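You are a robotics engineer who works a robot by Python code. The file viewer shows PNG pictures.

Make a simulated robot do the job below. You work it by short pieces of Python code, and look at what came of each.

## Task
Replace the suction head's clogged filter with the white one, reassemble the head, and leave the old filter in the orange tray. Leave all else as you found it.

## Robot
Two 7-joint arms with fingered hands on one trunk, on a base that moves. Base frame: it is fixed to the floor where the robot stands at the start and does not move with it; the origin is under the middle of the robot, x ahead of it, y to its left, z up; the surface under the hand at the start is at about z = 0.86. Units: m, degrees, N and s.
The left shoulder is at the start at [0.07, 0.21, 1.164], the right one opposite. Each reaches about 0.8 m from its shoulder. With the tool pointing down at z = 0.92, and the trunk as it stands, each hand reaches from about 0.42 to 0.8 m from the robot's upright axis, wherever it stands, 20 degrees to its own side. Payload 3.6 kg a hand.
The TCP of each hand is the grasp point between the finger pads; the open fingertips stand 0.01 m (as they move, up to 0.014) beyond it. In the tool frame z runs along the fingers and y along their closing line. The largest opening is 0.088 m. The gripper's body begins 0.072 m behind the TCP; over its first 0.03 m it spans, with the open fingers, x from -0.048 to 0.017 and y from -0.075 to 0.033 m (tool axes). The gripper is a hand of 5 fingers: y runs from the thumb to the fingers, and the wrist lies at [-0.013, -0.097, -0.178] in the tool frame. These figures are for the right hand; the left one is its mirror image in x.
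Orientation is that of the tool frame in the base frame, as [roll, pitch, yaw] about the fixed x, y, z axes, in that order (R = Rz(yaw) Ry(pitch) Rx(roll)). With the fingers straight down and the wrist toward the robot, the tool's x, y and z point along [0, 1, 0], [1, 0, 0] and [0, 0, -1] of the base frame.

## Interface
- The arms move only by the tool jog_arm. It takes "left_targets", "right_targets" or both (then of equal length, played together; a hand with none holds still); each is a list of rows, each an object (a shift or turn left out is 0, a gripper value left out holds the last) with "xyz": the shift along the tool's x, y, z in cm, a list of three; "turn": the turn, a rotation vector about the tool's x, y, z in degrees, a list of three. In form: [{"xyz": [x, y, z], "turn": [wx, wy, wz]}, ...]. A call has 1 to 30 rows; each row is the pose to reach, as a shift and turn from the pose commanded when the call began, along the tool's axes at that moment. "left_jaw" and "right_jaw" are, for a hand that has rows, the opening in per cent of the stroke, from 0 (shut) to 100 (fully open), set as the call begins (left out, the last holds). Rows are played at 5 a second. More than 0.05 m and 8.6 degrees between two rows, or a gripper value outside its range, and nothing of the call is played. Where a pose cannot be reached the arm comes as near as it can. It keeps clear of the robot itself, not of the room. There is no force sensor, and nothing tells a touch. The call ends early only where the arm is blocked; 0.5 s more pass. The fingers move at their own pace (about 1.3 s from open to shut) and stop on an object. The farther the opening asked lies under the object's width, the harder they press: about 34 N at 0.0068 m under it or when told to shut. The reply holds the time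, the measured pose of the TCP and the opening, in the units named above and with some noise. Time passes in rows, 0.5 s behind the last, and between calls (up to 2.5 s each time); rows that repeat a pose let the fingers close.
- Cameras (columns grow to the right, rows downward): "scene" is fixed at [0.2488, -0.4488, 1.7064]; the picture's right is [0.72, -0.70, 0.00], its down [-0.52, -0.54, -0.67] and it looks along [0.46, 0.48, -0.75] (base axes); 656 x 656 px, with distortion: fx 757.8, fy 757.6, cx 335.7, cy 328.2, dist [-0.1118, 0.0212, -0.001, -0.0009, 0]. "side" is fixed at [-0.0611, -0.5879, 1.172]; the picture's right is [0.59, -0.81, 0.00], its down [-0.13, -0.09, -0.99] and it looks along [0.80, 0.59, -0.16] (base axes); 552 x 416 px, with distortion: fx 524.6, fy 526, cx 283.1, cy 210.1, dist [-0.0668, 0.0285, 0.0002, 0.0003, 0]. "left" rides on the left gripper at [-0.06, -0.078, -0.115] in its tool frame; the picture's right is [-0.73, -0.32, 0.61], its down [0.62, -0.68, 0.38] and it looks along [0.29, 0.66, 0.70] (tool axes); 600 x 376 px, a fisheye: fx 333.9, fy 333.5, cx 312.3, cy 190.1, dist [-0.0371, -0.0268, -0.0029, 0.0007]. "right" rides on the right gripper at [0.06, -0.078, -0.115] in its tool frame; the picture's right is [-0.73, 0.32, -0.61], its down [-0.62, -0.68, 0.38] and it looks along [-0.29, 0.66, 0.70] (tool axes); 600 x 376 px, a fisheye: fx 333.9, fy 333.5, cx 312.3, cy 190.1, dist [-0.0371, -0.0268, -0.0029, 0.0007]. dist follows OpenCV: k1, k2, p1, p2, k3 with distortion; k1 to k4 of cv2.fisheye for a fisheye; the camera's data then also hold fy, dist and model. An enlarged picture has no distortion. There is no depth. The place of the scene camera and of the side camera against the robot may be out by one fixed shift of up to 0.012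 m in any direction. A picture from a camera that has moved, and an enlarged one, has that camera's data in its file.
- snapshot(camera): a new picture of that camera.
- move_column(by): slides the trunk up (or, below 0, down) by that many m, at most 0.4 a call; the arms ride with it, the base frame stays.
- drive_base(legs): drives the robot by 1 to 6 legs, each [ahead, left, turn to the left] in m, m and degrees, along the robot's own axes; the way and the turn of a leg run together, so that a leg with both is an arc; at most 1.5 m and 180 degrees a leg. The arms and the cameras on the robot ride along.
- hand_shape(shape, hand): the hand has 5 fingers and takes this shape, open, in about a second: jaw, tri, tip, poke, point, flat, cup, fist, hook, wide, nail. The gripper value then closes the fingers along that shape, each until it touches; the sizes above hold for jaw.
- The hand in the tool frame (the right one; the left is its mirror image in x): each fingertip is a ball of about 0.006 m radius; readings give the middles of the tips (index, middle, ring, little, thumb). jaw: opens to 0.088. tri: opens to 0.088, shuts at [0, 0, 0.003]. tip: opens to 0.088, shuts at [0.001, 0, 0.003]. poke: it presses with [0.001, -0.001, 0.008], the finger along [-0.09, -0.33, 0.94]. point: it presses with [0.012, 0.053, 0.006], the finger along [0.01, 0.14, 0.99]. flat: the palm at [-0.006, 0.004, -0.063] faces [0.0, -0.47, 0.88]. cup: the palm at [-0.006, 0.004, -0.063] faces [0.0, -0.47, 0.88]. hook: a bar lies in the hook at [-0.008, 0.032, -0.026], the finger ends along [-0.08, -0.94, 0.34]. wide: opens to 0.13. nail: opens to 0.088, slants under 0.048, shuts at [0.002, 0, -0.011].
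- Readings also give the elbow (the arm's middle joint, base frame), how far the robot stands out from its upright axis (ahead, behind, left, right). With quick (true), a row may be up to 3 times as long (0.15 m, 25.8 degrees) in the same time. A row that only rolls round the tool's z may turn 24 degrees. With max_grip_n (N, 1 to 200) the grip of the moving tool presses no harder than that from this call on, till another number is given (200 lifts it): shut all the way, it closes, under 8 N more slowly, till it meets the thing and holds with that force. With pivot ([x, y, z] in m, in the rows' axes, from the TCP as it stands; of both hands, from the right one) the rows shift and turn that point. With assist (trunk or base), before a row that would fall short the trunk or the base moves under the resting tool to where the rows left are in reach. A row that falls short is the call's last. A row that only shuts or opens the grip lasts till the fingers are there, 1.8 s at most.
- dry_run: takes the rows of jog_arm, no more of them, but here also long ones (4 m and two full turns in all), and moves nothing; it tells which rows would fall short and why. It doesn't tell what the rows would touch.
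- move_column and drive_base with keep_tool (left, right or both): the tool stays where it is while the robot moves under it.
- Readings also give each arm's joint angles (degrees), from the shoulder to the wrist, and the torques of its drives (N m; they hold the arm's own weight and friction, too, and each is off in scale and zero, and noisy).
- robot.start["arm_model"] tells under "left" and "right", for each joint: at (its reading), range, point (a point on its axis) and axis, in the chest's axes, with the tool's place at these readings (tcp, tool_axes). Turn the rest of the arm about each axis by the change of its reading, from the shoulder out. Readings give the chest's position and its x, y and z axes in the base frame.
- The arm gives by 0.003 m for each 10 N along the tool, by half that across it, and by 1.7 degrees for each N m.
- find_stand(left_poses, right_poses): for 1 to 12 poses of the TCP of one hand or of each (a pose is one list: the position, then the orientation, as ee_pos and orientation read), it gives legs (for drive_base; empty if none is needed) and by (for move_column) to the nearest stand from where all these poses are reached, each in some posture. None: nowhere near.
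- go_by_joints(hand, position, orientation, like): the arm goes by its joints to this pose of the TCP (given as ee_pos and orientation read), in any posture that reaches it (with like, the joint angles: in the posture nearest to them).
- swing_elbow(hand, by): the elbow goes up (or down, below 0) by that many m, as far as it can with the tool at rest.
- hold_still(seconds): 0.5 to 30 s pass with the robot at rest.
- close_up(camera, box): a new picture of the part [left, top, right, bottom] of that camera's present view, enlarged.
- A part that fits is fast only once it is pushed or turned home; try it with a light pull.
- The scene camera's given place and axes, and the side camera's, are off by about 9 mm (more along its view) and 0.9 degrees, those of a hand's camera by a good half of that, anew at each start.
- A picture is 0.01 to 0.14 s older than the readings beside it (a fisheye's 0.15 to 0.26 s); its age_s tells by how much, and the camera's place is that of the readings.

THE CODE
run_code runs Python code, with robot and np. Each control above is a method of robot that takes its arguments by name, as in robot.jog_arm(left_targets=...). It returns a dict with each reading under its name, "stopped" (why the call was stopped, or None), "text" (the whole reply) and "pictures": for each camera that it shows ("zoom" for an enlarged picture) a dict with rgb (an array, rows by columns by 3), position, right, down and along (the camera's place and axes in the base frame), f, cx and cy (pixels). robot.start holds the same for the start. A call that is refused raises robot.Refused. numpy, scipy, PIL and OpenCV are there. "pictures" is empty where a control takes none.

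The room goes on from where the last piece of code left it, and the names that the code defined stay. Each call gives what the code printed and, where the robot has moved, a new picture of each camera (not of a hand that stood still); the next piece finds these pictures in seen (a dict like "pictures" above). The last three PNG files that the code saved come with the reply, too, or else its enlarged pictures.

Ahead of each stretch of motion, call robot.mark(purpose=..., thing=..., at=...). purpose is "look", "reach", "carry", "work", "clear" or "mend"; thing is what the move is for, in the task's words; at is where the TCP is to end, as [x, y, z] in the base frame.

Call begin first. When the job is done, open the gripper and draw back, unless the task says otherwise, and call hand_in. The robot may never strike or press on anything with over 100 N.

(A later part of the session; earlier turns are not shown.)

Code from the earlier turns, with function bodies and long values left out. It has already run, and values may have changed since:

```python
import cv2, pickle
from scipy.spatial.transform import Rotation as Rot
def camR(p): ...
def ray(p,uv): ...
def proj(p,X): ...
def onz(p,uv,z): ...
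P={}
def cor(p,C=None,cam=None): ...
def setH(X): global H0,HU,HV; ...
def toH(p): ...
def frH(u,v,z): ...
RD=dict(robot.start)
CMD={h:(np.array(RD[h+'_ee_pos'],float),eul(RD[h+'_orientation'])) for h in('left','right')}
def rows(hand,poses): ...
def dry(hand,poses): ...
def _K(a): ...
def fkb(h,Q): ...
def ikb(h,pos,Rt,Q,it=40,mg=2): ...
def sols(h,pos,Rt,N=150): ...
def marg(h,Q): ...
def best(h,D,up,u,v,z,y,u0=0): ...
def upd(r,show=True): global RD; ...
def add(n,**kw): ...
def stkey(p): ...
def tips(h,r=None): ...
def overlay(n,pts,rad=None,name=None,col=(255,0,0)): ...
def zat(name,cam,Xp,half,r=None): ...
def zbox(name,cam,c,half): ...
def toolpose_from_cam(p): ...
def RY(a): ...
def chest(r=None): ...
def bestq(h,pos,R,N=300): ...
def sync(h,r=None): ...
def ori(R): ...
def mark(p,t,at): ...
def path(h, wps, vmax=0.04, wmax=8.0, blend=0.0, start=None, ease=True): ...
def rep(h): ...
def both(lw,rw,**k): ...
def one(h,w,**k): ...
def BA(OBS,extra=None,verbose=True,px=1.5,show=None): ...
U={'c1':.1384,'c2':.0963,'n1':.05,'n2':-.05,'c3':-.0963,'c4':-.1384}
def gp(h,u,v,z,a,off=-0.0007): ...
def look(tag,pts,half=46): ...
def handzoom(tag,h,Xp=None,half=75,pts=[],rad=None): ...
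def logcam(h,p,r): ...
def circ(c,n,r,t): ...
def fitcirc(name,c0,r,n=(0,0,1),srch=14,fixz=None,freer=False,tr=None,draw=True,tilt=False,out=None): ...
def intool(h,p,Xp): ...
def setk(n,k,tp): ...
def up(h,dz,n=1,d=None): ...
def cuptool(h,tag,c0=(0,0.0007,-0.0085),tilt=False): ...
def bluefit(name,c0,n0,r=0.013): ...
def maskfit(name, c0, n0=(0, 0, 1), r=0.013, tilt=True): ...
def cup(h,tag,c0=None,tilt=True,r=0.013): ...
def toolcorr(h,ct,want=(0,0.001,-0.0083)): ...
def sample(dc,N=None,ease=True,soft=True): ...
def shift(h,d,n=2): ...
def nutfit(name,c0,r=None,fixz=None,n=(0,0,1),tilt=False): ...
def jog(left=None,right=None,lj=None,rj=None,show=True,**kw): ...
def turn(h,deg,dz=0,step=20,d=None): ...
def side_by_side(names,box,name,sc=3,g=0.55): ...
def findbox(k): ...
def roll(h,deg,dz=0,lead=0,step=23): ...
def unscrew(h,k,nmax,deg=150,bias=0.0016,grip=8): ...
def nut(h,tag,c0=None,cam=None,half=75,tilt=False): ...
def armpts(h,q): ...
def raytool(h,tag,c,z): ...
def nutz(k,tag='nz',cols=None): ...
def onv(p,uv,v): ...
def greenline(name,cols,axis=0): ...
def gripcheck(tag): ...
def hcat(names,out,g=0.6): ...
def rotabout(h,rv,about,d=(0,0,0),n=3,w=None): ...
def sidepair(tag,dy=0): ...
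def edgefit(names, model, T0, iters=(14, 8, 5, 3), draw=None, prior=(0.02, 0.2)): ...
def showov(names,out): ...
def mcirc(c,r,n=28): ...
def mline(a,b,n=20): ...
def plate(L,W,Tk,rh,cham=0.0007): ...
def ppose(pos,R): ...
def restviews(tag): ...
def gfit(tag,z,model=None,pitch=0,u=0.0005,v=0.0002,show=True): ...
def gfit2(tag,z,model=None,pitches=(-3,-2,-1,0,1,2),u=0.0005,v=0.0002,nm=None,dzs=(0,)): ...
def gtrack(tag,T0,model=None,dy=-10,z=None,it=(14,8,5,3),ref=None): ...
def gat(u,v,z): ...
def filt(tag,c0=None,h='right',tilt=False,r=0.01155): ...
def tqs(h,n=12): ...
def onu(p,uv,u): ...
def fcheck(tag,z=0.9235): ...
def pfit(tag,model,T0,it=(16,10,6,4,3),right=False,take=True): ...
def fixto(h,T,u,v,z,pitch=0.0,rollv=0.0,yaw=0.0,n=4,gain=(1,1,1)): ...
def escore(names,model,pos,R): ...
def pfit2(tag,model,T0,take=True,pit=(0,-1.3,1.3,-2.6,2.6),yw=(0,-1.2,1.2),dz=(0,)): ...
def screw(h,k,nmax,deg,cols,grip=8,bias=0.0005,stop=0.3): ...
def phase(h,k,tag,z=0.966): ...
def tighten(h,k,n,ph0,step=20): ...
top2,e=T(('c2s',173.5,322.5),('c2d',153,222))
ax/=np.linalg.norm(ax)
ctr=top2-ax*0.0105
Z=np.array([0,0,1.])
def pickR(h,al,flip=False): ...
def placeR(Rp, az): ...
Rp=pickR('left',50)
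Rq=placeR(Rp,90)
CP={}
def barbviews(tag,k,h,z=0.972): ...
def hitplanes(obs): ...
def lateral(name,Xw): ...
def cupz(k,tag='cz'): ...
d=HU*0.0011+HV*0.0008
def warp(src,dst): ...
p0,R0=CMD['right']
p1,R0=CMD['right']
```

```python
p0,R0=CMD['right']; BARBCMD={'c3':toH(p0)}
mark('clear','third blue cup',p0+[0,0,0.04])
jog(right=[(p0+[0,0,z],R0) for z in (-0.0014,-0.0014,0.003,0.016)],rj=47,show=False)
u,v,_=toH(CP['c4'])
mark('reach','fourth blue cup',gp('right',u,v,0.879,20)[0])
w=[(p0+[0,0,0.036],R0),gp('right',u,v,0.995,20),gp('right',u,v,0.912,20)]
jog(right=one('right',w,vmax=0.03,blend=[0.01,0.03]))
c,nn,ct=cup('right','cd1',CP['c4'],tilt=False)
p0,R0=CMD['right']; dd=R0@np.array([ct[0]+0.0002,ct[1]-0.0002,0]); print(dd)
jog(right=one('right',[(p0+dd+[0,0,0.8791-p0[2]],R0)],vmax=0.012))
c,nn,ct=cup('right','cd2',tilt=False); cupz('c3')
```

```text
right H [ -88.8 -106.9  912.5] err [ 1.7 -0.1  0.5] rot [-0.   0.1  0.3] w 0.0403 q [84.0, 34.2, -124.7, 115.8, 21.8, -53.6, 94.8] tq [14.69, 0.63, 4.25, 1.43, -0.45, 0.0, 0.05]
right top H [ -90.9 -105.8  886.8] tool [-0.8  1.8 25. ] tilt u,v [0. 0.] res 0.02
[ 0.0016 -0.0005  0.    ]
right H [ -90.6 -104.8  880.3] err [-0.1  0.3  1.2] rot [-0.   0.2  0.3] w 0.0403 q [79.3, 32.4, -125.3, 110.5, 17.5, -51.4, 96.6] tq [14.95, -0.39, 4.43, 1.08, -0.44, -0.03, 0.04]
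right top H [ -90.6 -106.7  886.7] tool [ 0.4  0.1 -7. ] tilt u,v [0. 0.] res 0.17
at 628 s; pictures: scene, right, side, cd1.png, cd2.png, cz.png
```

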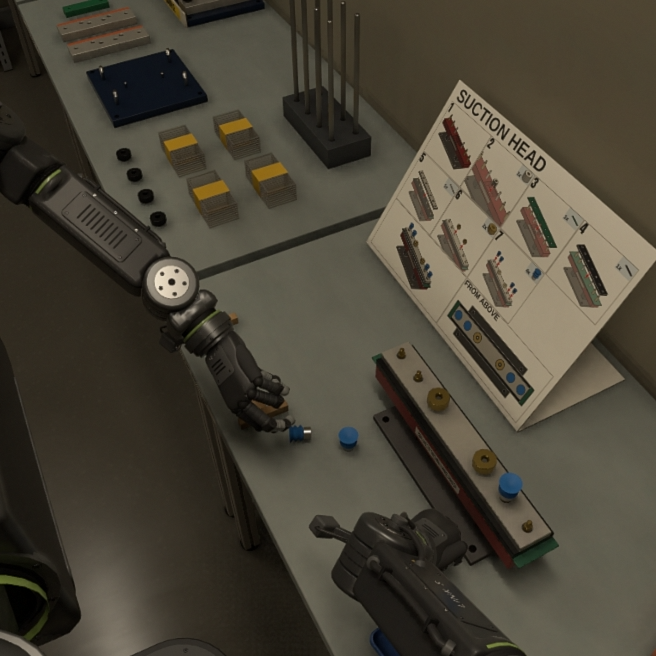

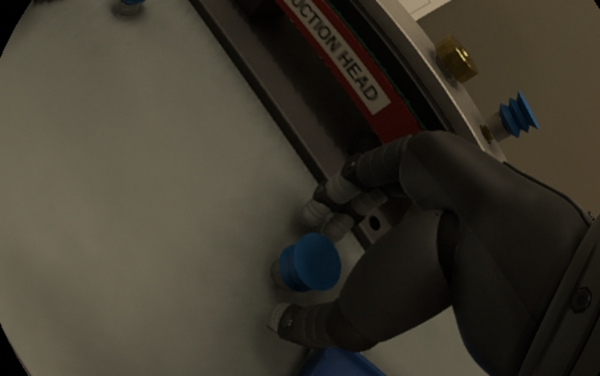

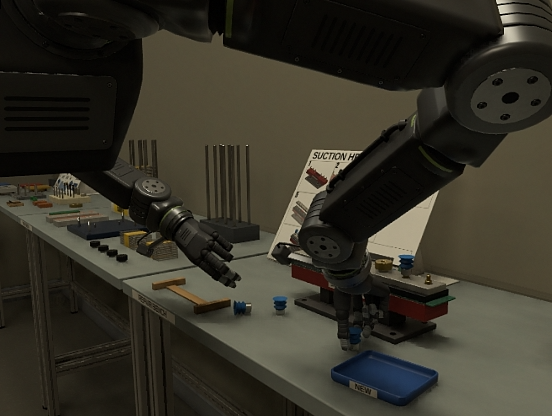

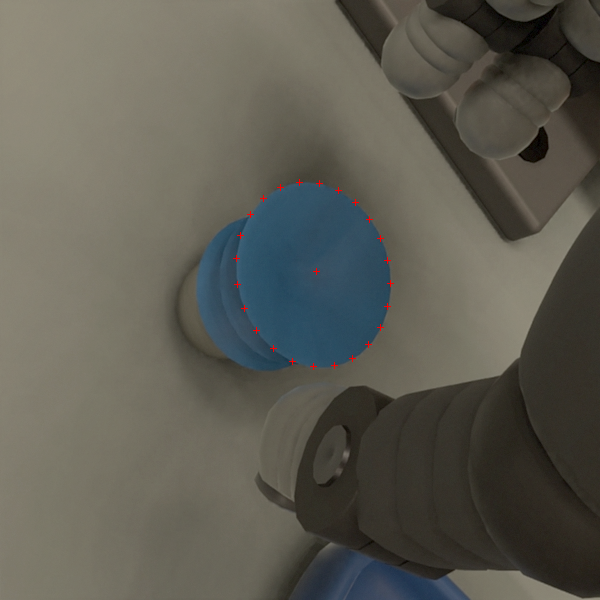

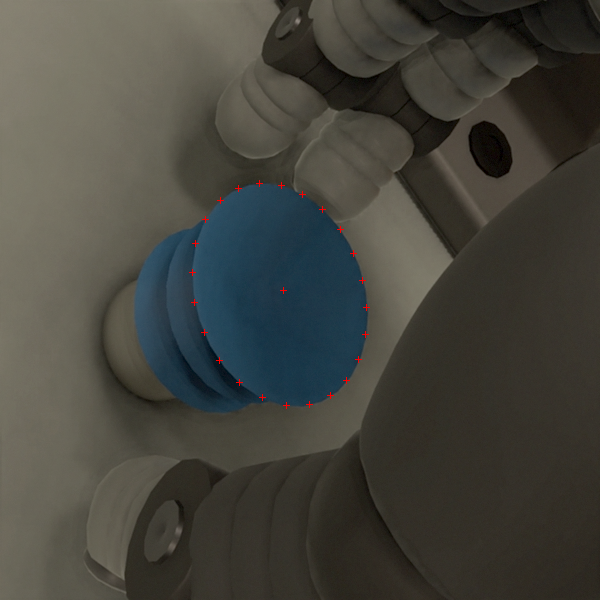

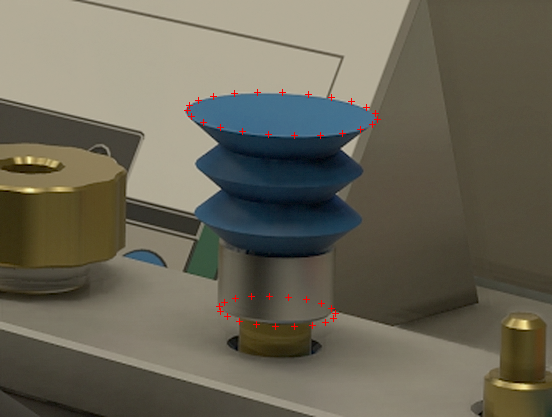

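```python
p0,R0=CMD['right']
jog(right=[(p0+R0@np.array([0.0005,-0.0005,0.0012]),R0)]*4,rj=0,max_grip_n=12)
c,nn,ct=cup('right','cd3')
p0,R0=CMD['right']
g=(frH(U['c4']+0.0009,0.0001,0.9865),R0)
mark('carry','fourth blue cup',g[0]+[0,0,-0.014])
w=[(p0+[0,0,0.10],R0),(g[0]-HV*0.015+[0,0,0.028],R0),(g[0]+[0,0,0.02],R0),g]
jog(right=one('right',w,vmax=0.03,blend=[0.03,0.01,0.008]))
c,nn,ct=cup('right','cd4'); barbviews('cd4','c4','right')
bot=c-nn*0.0285; print('cup bottom',(toH(bot)*1000).round(1), 'in tool',(intool('right',P['cd4'],bot)*1000).round(1))
```

```text
right H [ -90.7 -107.3  877.7] err [-0.4 -1.5 -0.2] rot [-0.   0.1  0.3] w 0.0149 q [79.1, 32.4, -125.3, 110.5, 17.3, -51.5, 96.7] tq [15.32, 0.62, 4.34, 1.45, -0.41, -0.06, 0.07]
right top H [ -93.1 -107.4  888.9] tool [-1.2 -1.5 -9.7] tilt u,v [-2.4  1.5] res 0.2
right H [-137.3   -0.4  987.1] err [ 0.2 -0.5  0.6] rot [-0.   0.1  0.3] w 0.0136 q [96.0, 38.0, -122.7, 102.0, 48.4, -38.9, 69.5] tq [16.85, -0.55, 5.38, 0.01, -0.33, 0.03, 0.1]
right top H [-139.5   -0.   999. ] tool [ -0.7   0.1 -10.1] tilt u,v [1.6 1.4] res 0.16
cup bottom [-140.2   -0.7  970.6] in tool [-1.1 -0.6 18.3]
at 632 s; pictures: scene, right, side, cd3.png, cd4.png, cmp.png
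```

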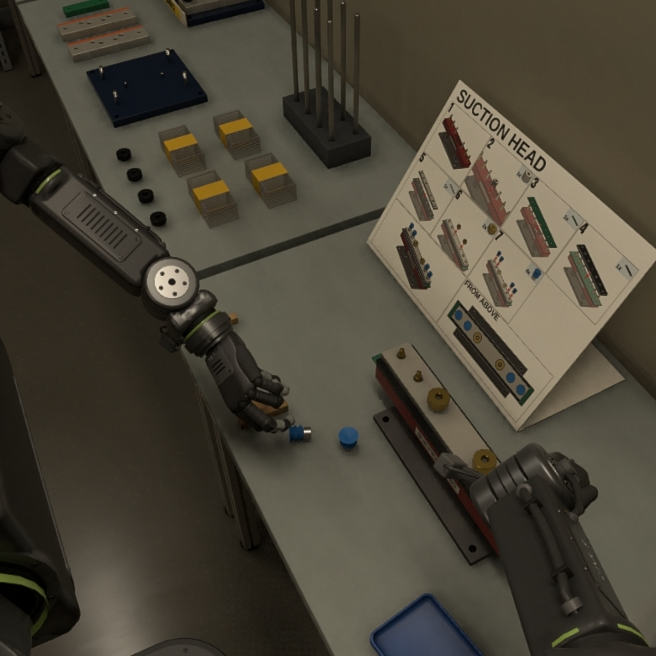

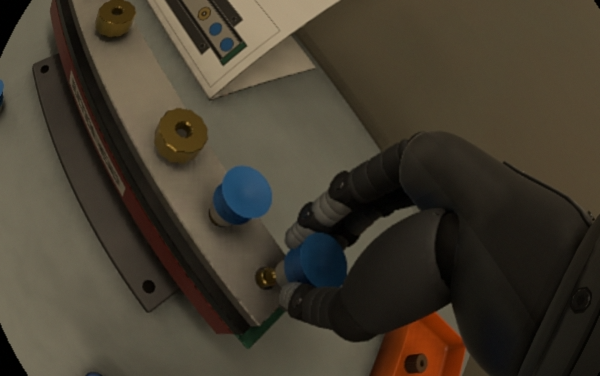

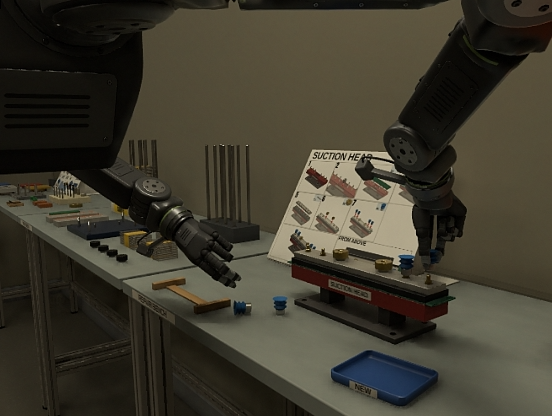

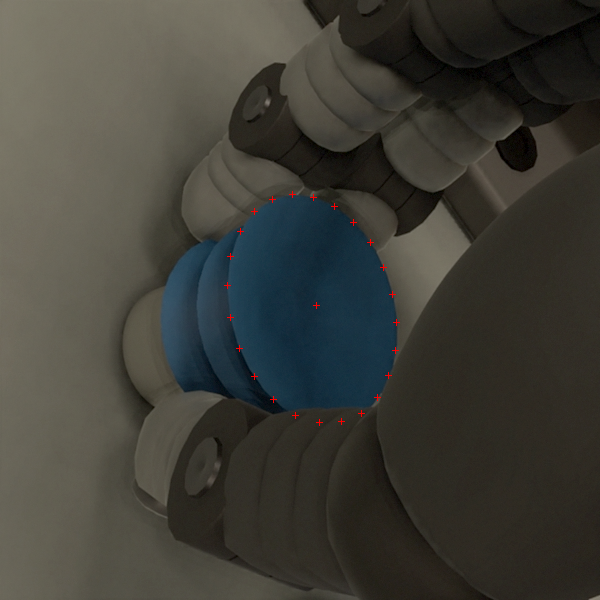

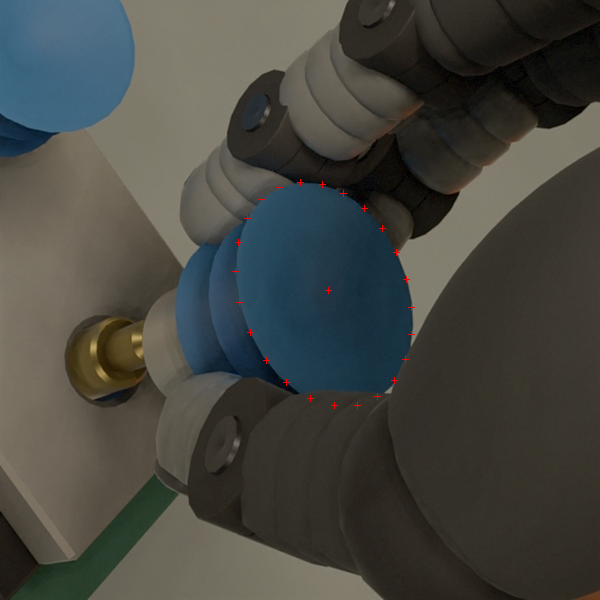

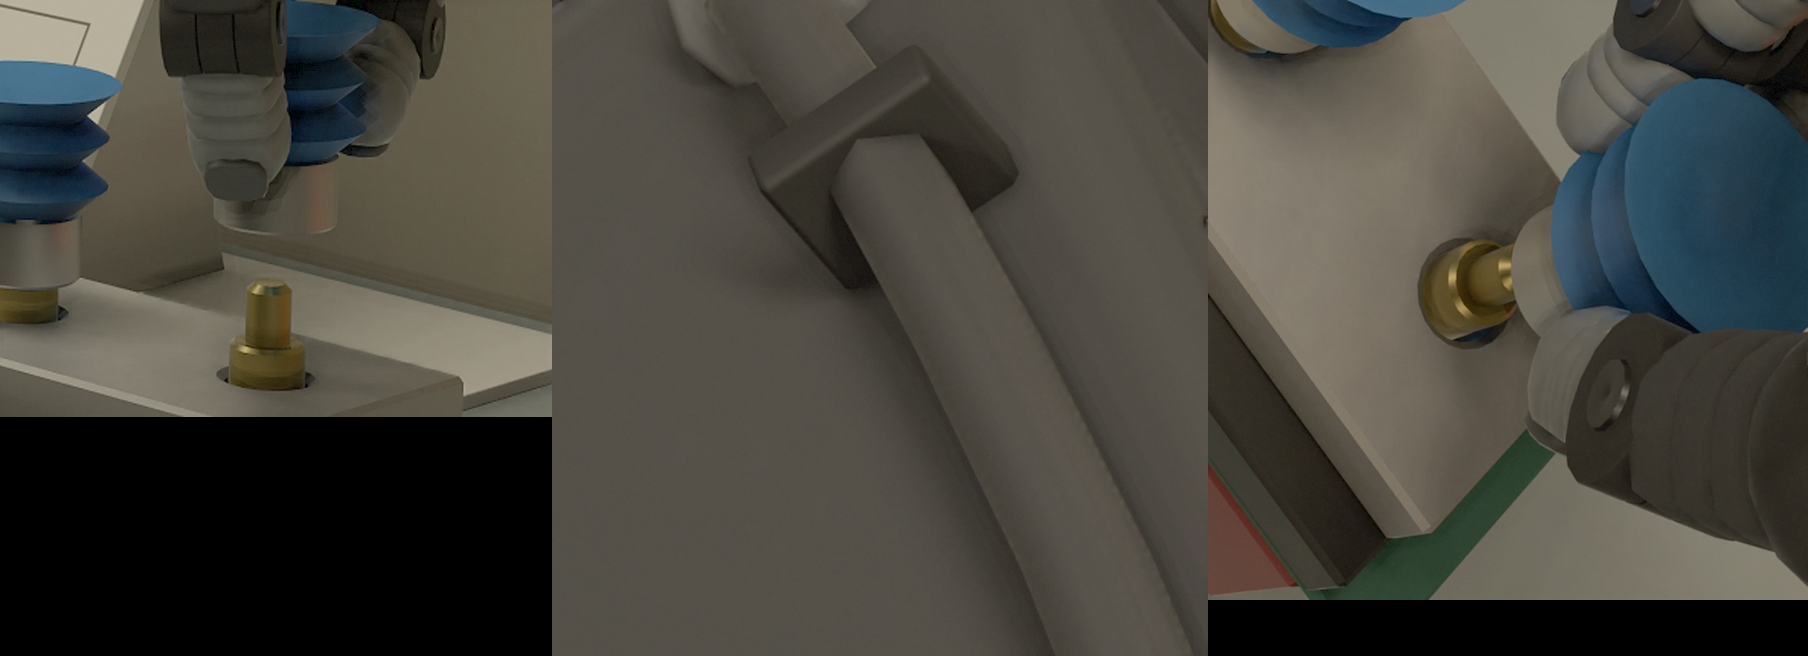

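```python
b1=onz(cor(P['cd4']),(103,361),.9484); b2=onz(cor(P['cd4']),(117,352),.9535); print((toH(b1)*1000).round(1),(toH(b2)*1000).round(1))
bb=(b1+b2)/2; lh=lateral('cd4',bb); ls=lateral('cd4d',bb)
oh=(bot-bb)@lh; os_=0.00085
# side lateral points to picture right?
print('lat',np.round([lh@HU,lh@HV,ls@HU,ls@HV],2),oh)
off=np.linalg.solve(np.array([lh[:2],ls[:2]]),[oh,os_]); off=np.r_[off,0]; print('offset H',off@HU,off@HV,'direct',(bot-bb)@HU,(bot-bb)@HV)
```

```text
[-138.3    0.5  948.4] [-137.6    0.2  953.5]
lat [-0.94 -0.35 -0.8   0.6 ] 0.0025379898101167346
offset H -0.002161231098816687 -0.0014682366188322898 direct -0.0023139247123718032 -0.001058705736806021
at 632 s; pictures: none, as the robot has not moved
```

```python
p0,R0=CMD['right']; d=HU*0.0017+HV*0.0010
mark('work','fourth blue cup',p0+d+[0,0,-0.018])
jog(right=[(p0+d+[0,0,-z],R0) for z in (0.002,0.005,0.0075,0.0095,0.012,0.0145,0.016,0.016)])
c,nn,ct=cup('right','cd5'); cupz('c4')
if abs(nn[2])>np.cos(np.radians(5)) and (c[2]<0.986):
    p1=CMD['right'][0]
    jog(right=[(p1+[0,0,-z],R0) for z in (0.002,0.0037,0.0037)])
    c,nn,ct=cup('right','cd6'); cupz('c4'); warp('d0e','cz'); hcat(['wp','cz'],'cmp')
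```

```text
right H [-136.6   -0.   971.2] err [-0.8 -1.1  0.7] rot [-0.   0.1  0.3] w 0.0119 q [93.2, 37.1, -122.2, 100.1, 45.9, -38.3, 70.6] tq [16.55, 0.04, 4.22, 0.56, -0.17, 0.06, 0.04]
right top H [-139.4    4.3  976.9] tool [-3.2  2.6 -6.6] tilt u,v [ 0.8 -3. ] res 0.34
right H [-136.5   -0.1  970.1] err [-0.7 -1.2  3.3] rot [-0.1 -0.1  0.3] w 0.0131 q [92.9, 37.0, -122.1, 99.9, 45.6, -38.2, 70.7] tq [13.45, -1.4, 3.04, 0.37, 0.15, 0.0, -0.03]
right top H [-139.2    3.6  977.3] tool [-3.6  2.6 -7.4] tilt u,v [-0.6 -2.9] res 0.41
at 635 s; pictures: scene, right, side, cd6.png, cz.png, cmp.png
```

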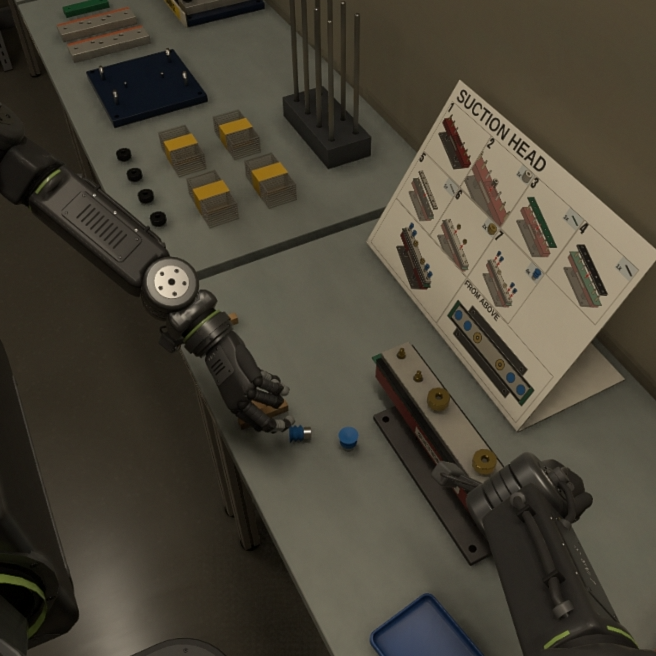

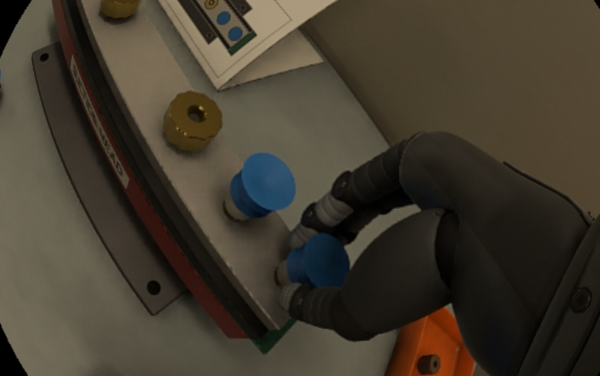

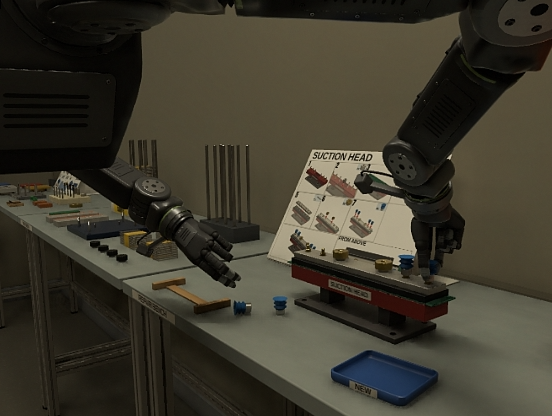

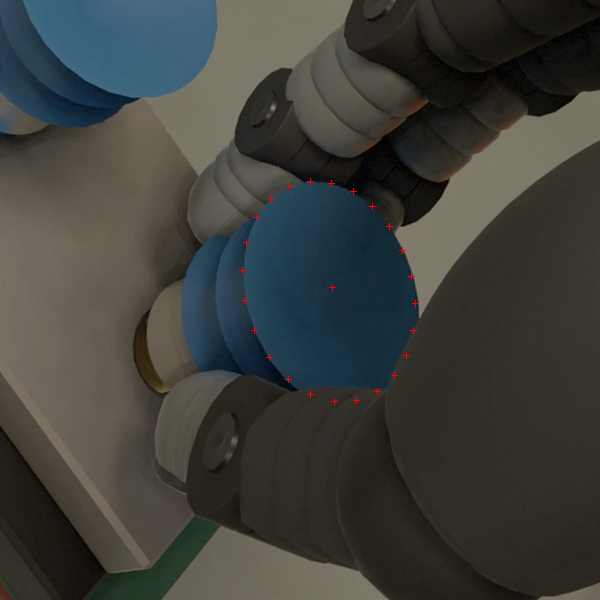

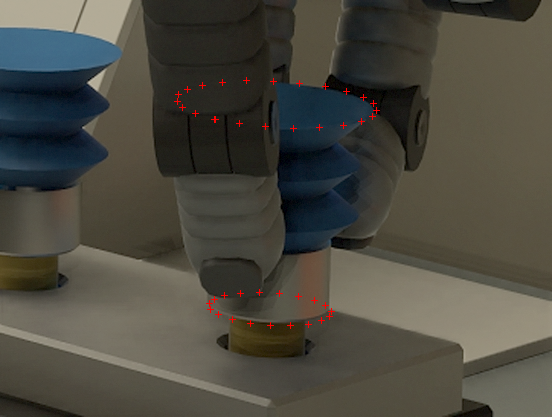

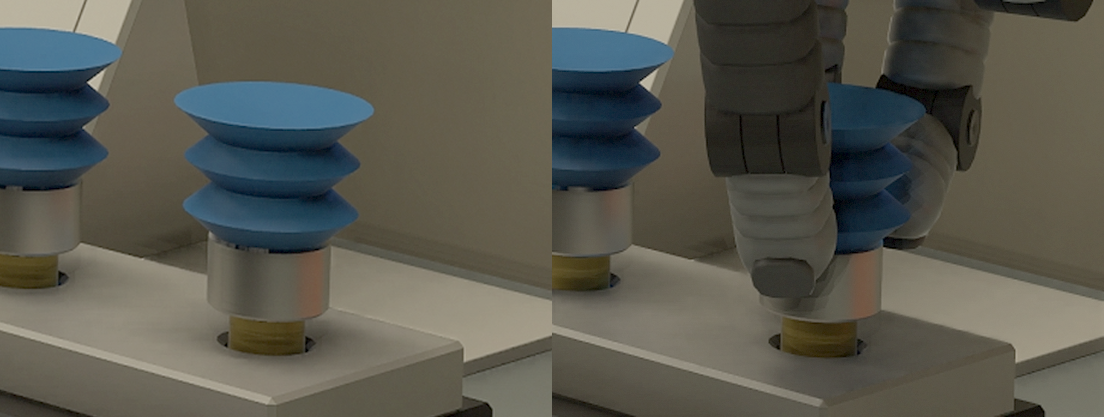

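```python
p1,R0=CMD['right']
jog(right=[(p1+[0,0,z],R0) for z in (0.003,0.0060,0.0060)])
cupz('c4'); warp('d0e','cz'); hcat(['wp','cz'],'cmp')
```

```text
right H [-136.1    0.4  970.2] err [-0.3 -0.7 -2.6] rot [-0.   0.   0.3] w 0.0122 q [93.1, 37.3, -121.9, 100.4, 45.8, -38.6, 70.6] tq [19.51, -0.12, 6.4, 0.76, -0.41, 0.27, 0.11]
at 636 s; pictures: scene, side, cz.png, cmp.png
```

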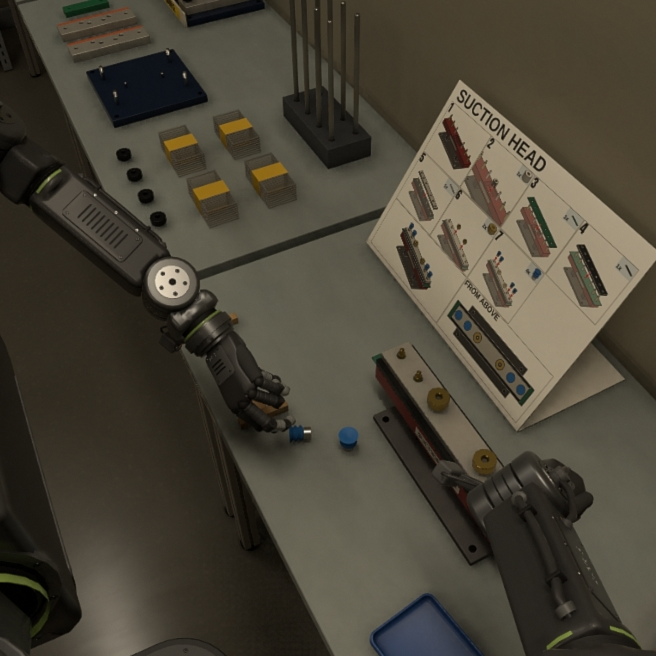

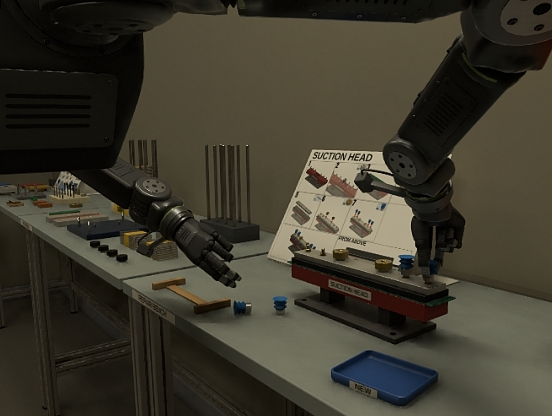

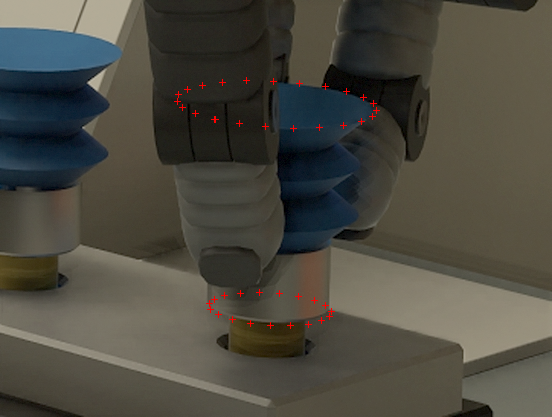

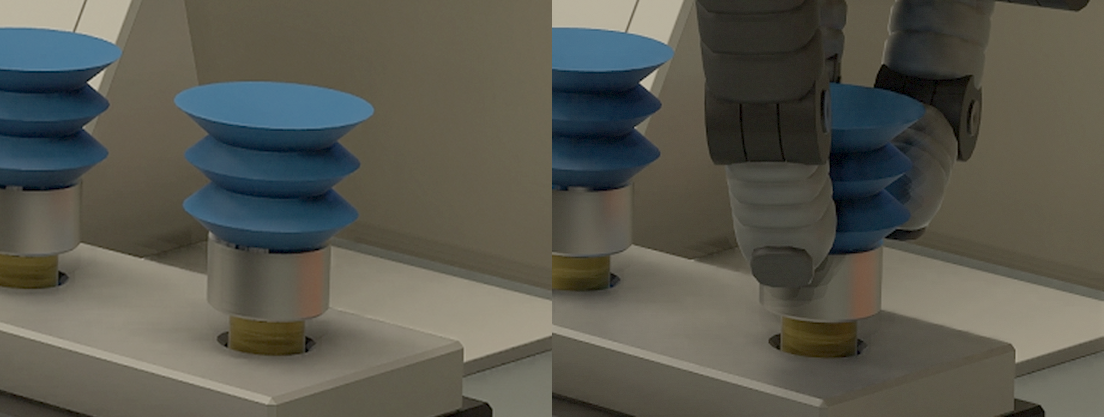

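```python
p0,R0=CMD['right']
mark('clear','fourth blue cup',gp('right',-.225,-.03,1.03,60)[0])
jog(right=[(p0+[0,0,z],R0) for z in (-0.002,-0.002,0.003,0.016)],rj=47,show=False)
gpk=ctr-Rp[:,2]*0.003+Z*0.0016
mark('mend','fallen blue cup',gpk)
rr=one('right',[(p0+[0,0,0.045],R0),gp('right',-.225,-.03,1.03,60)],vmax=0.03,blend=0.012)
rl=one('left',[(gpk+Z*0.022,Rp)],vmax=0.012)
jog(left=rl,right=rr)
def cupfit(h,tag,c0,n0):
    zat(tag,h,c0,75); c,r,nn,e=fitcirc(tag,c0,0.013,n=n0,srch=30,draw=False); 
    c,r,nn,e=fitcirc(tag,c,0.013,n=n0,srch=10,draw=True); ct=intool(h,P[tag],c)
    print('top H',(toH(c)*1000).round(1),'tool',(ct*1000).round(1),round(e,2)); return c,ct
c,ct=cupfit('left','ce1',top2,ax)
print('want',(Rp.T@(np.r_[top2[:2],0.8712]-CMD['left'][0])*1000).round(1))
zat('ce1d','side',ctr+Z*0.012,25); overlay('ce1d',list(tips('left')[[0,1,4]]),0.006)
zat('ce1s','scene',ctr+Z*0.012,40); overlay('ce1s',list(tips('left')[[0,1,4]]),0.006)
print([(toH(x)*1000).round(1) for x in tips('left')[[0,1,4]]])
```

```text
left H [ 140.3 -155.9  896.5] err [ 1.1 -1.1 -0.2] rot [-0.2 -0.1  0. ] w 0.0375 q [32.7, 66.8, -79.9, 112.4, 129.8, -10.1, -149.1] tq [5.52, 5.33, 4.25, 1.97, 0.0, 0.02, 0.11]
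right H [-226.2  -30.8 1029. ] err [-0.6 -0.5 -1. ] rot [-0.1  0.   0.1] w 0.0415 q [96.2, 56.9, -115.1, 98.0, 111.1, -36.3, -33.2] tq [14.87, -1.25, 5.45, 0.52, -0.01, 0.28, 0.04]
top H [ 140.5 -164.9  873.4] tool [-23.4   0.5   7.5] 0.93
want [-24.8   0.   10.1]
[array([ 118.3, -167.7,  889.1]), array([ 114.1, -159.2,  900.4]), array([ 162.1, -145.2,  895.2])]
at 641 s; pictures: scene, right, left, side, ce1.png, ce1d.png, ce1s.png
```

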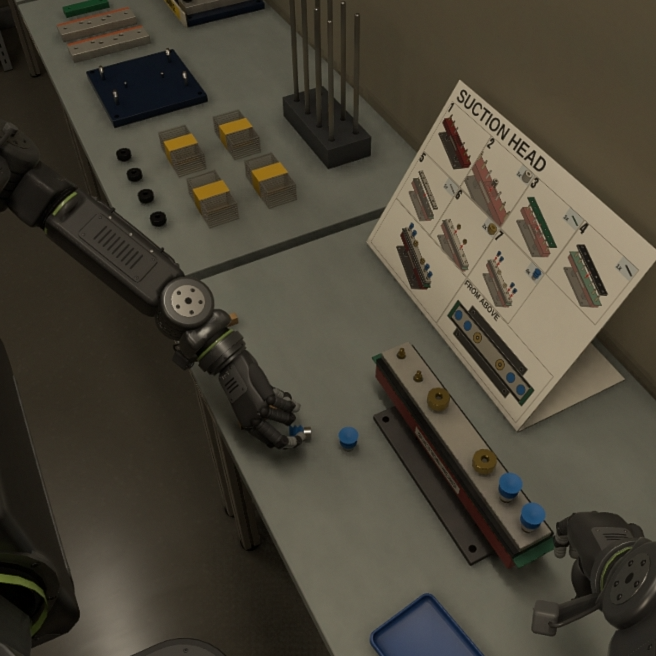

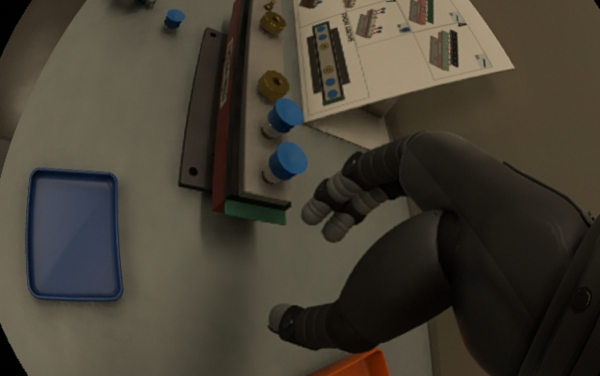

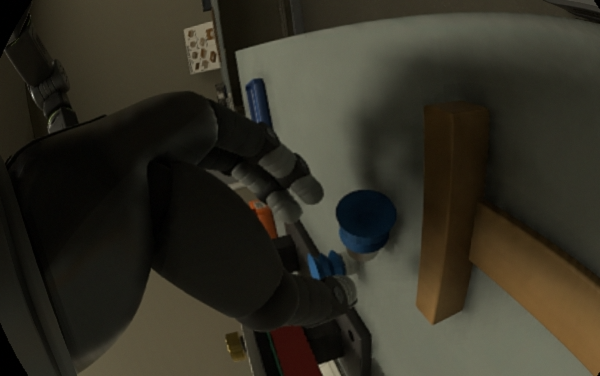

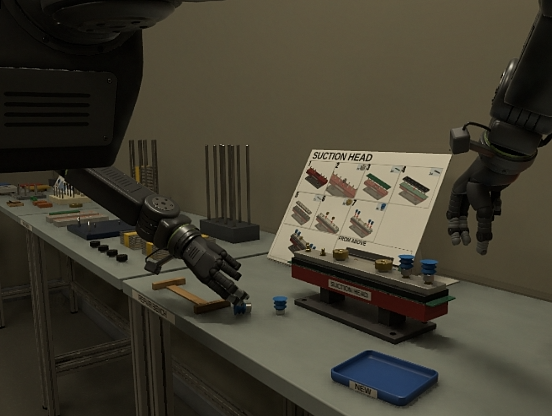

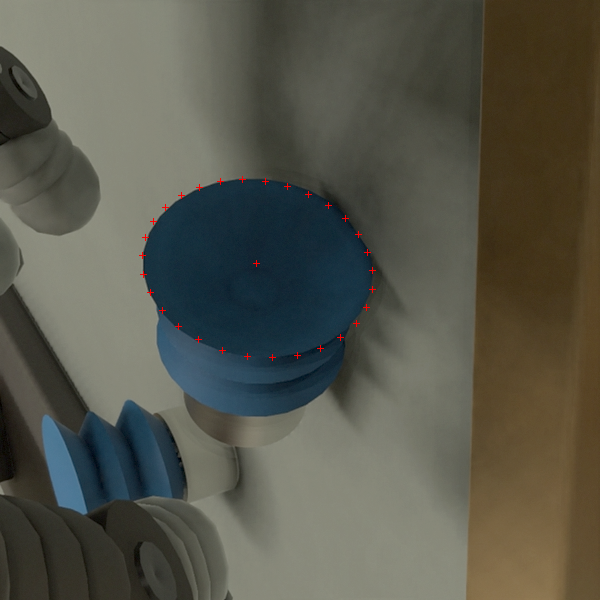

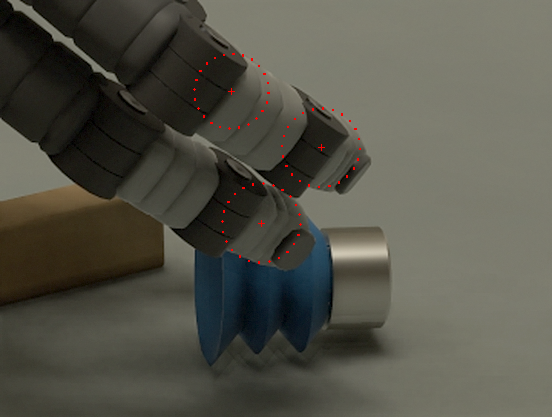

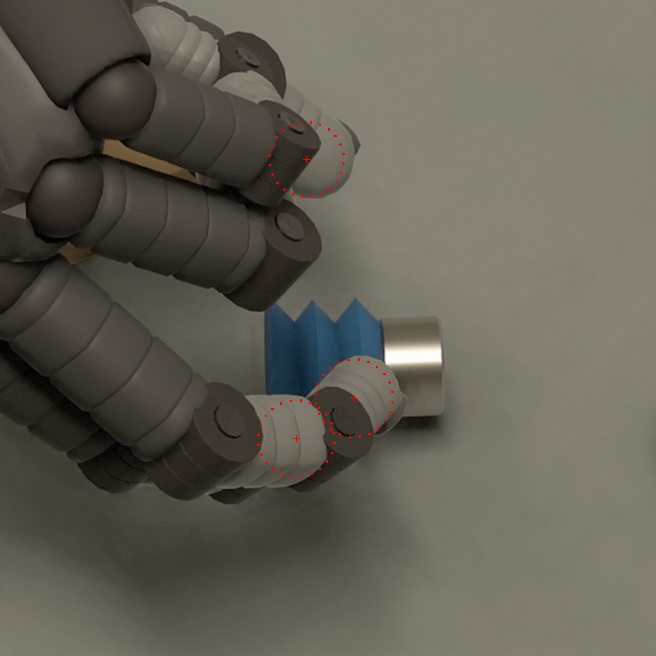

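```python
p0,R0=CMD['left']
jog(left=one('left',[(p0-Z*0.0205+ax*0.001+R0[:,1]*0.0004,R0)],vmax=0.008))
c,ct=cupfit('left','ce2',top2,ax)
print('want',(Rp.T@(np.r_[top2[:2],0.8712]-gpk)*1000).round(1))
zat('ce2d','side',ctr+Z*0.006,25); overlay('ce2d',list(tips('left')[[0,1,4]]),0.006)
zat('ce2s','scene',ctr+Z*0.006,40); overlay('ce2s',list(tips('left')[[0,1,4]]),0.006)
```

```text
left H [ 138.9 -157.5  875.1] err [-0.3 -1.6 -1.1] rot [-0.2 -0.1  0. ] w 0.0375 q [25.4, 64.1, -73.2, 109.1, 128.1, -12.1, -150.8] tq [5.14, 5.52, 4.31, 1.96, 0.01, 0.01, 0.11]
top H [ 152.1 -170.5  876.4] tool [-11.9  -8.6 -12.8] 0.39
want [-8.  0. -4.]
at 642 s; pictures: scene, left, side, ce2.png, ce2d.png, ce2s.png
```

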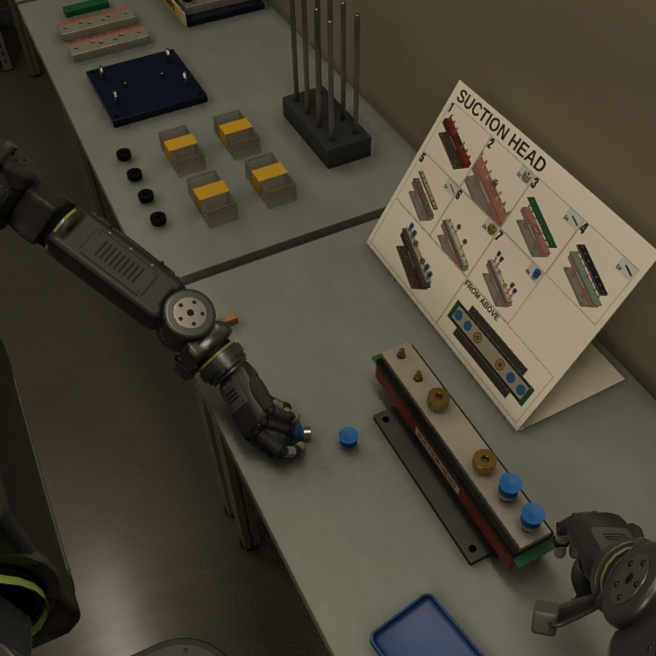

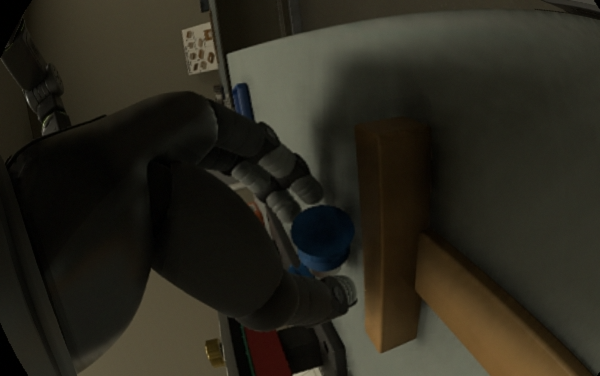

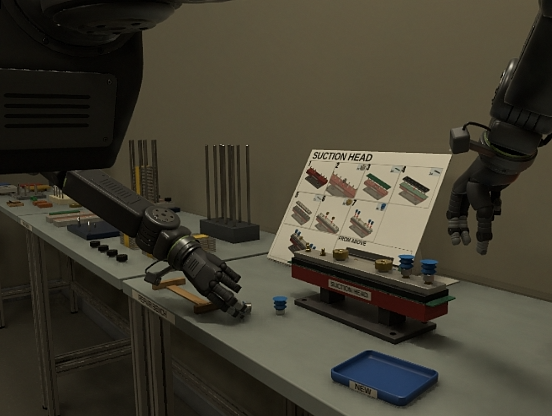

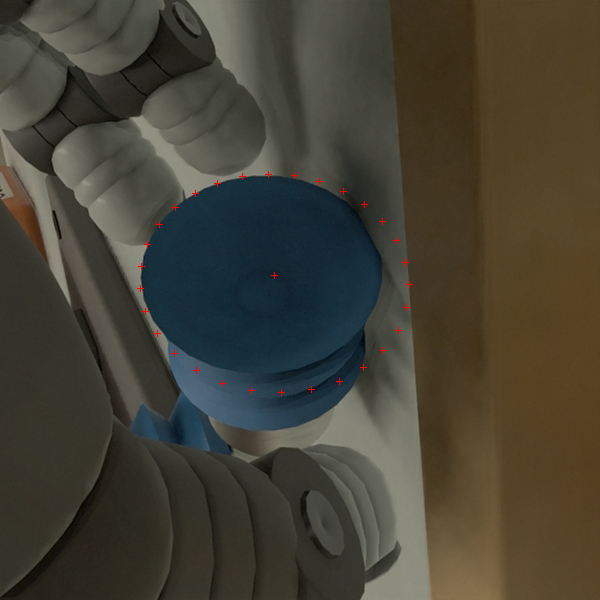

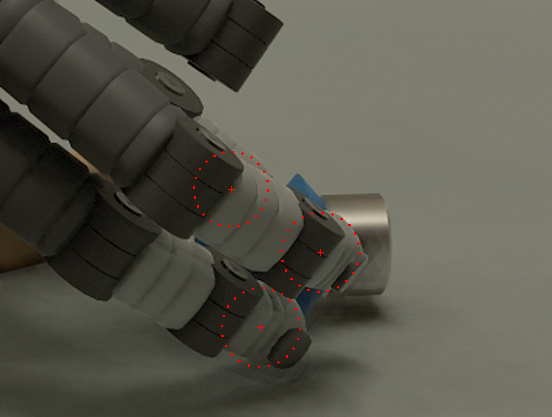

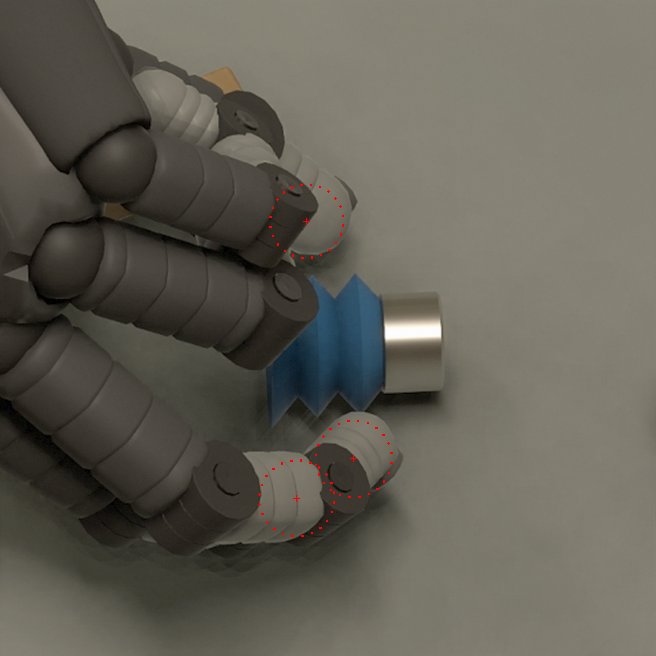

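```python
p0,R0=CMD['left']
jog(left=[(p0-ax*0.0015,R0)]*4,lj=0,max_grip_n=12)
jog(left=shift('left',Z*0.02,4))
zat('ce3','left',CMD['left'][0],75); zat('ce3d','side',CMD['left'][0],25); zat('ce3s','scene',CMD['left'][0],30)
hcat(['ce3','ce3d','ce3s'],'cmp'); print(RD['left_fingertips'])
```

```text
left H [ 138.1 -155.5  875.6] err [-0.6 -1.  -0.6] rot [-0.2 -0.1  0. ] w 0.0199 q [25.9, 63.9, -73.5, 108.9, 127.9, -12.2, -150.3] tq [5.09, 5.98, 4.01, 2.0, 0.0, 0.05, 0.13]
left H [ 139.2 -155.4  896. ] err [ 0.6 -0.9 -0.2] rot [-0.2 -0.1  0. ] w 0.0168 q [30.6, 66.5, -77.3, 112.7, 124.7, -10.7, -144.4] tq [4.95, 5.36, 4.53, 1.97, 0.06, 0.02, 0.07]
[[-0.0081, 0.0141, 0.0028], [0.0077, 0.0107, 0.0038], [0.0213, -0.0059, -0.0538], [0.0304, -0.0055, -0.0584], [0.0004, -0.0172, 0.0013]]
at 645 s; pictures: scene, left, side, cmp.png
```

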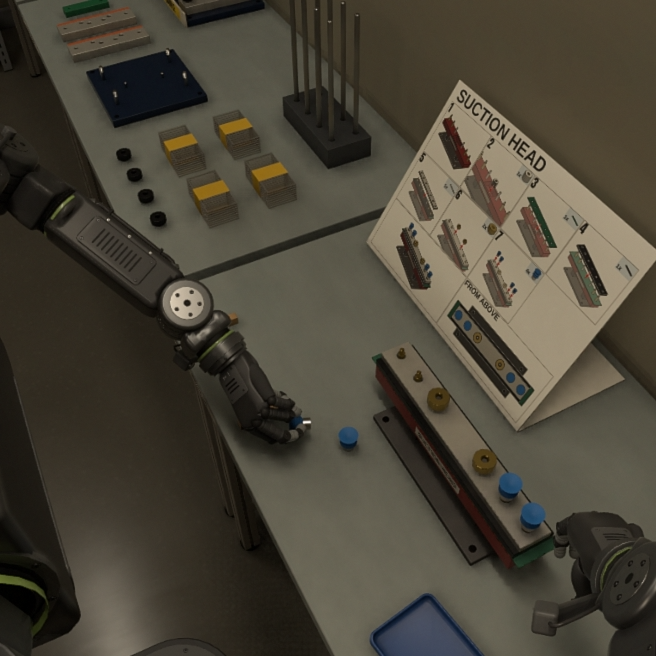

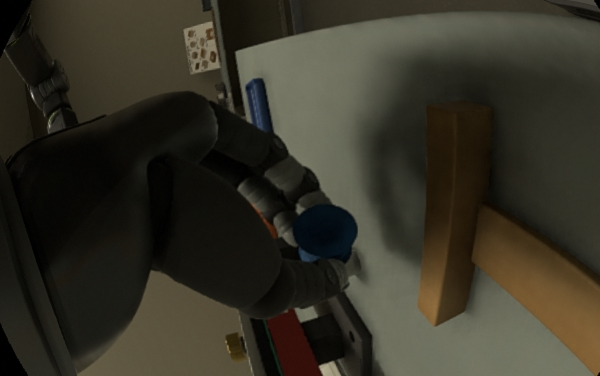

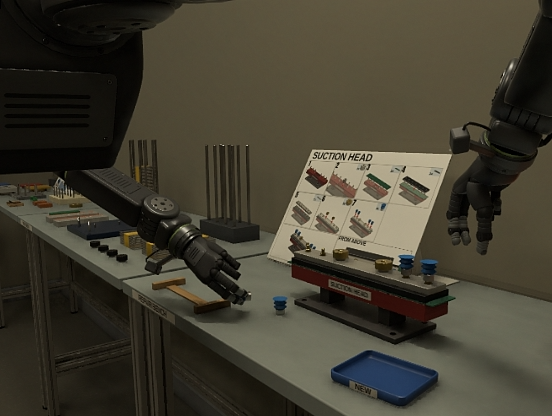

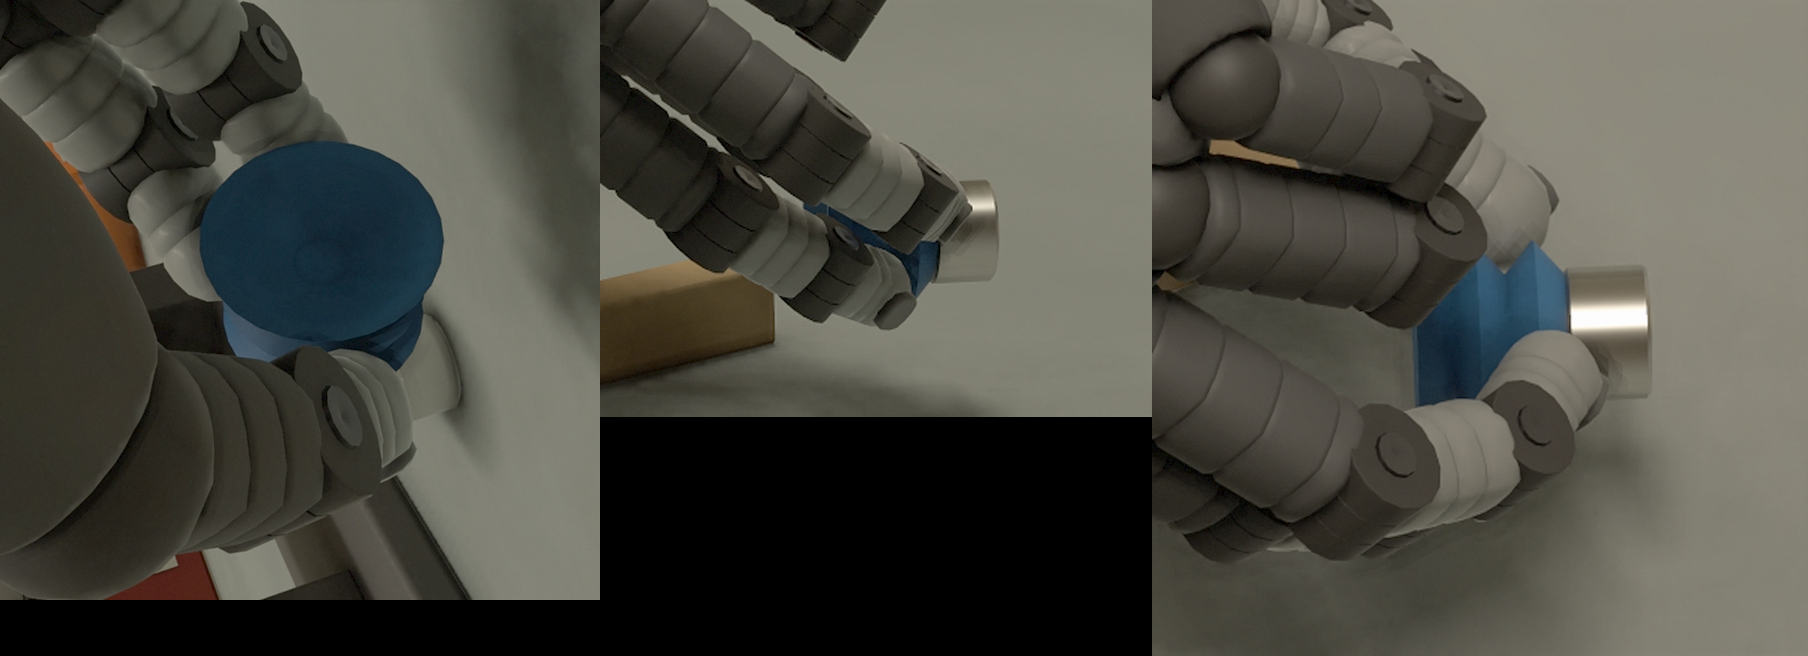

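```python
p=cor(P['ce3']); o,dv=ray(p,(322,240)); dv=dv/np.linalg.norm(dv); dist=0.013*p['f']/121.5
c,nn,e=maskfit('ce3',o+dv*dist,n0=ax,tilt=True); ct=intool('left',P['ce3'],c); nt=intool('left',P['ce3'],c+nn)-ct
print((ct*1000).round(1),nt.round(3),e,dist)
nt=nt/np.linalg.norm(nt); bt=ct-0.0285*nt
pq=frH(U['c2'],0,0.9705)-Rq@bt; print(toH(pq),Rq@nt)
p0,R0=CMD['left']; rv=Rot.from_matrix(Rq@R0.T).as_rotvec(); Ri=lambda s:Rot.from_rotvec(rv*s).as_matrix()@R0
w=[(p0+Z*0.05,Ri(0.08)),(pq-HV*0.06+Z*0.04,Ri(0.8)),(pq+Z*0.028,Rq),(pq,Rq)]
rows_=one('left',w,vmax=0.025,wmax=7,blend=[0.02,0.02,0.012]); print(len(rows_)); print(dry('left',rows_)['text'])
```

```text
[-8.8 -1.9 -5.2] [-0.64  -0.011 -0.768] 0.7529344305089696 0.13219341563786008
[0.0989 0.0028 0.9894] [-0.0067  0.0096  0.9999]
21
every row is in reach
left fingertips at the last pose, as now bent (base frame): [[0.745, -0.097, 0.992], [0.75, -0.085, 0.982], [0.767, -0.039, 1.017], [0.773, -0.031, 1.015], [0.725, -0.072, 0.988]]
at 645 s; pictures: scene, side, ce3.png
```

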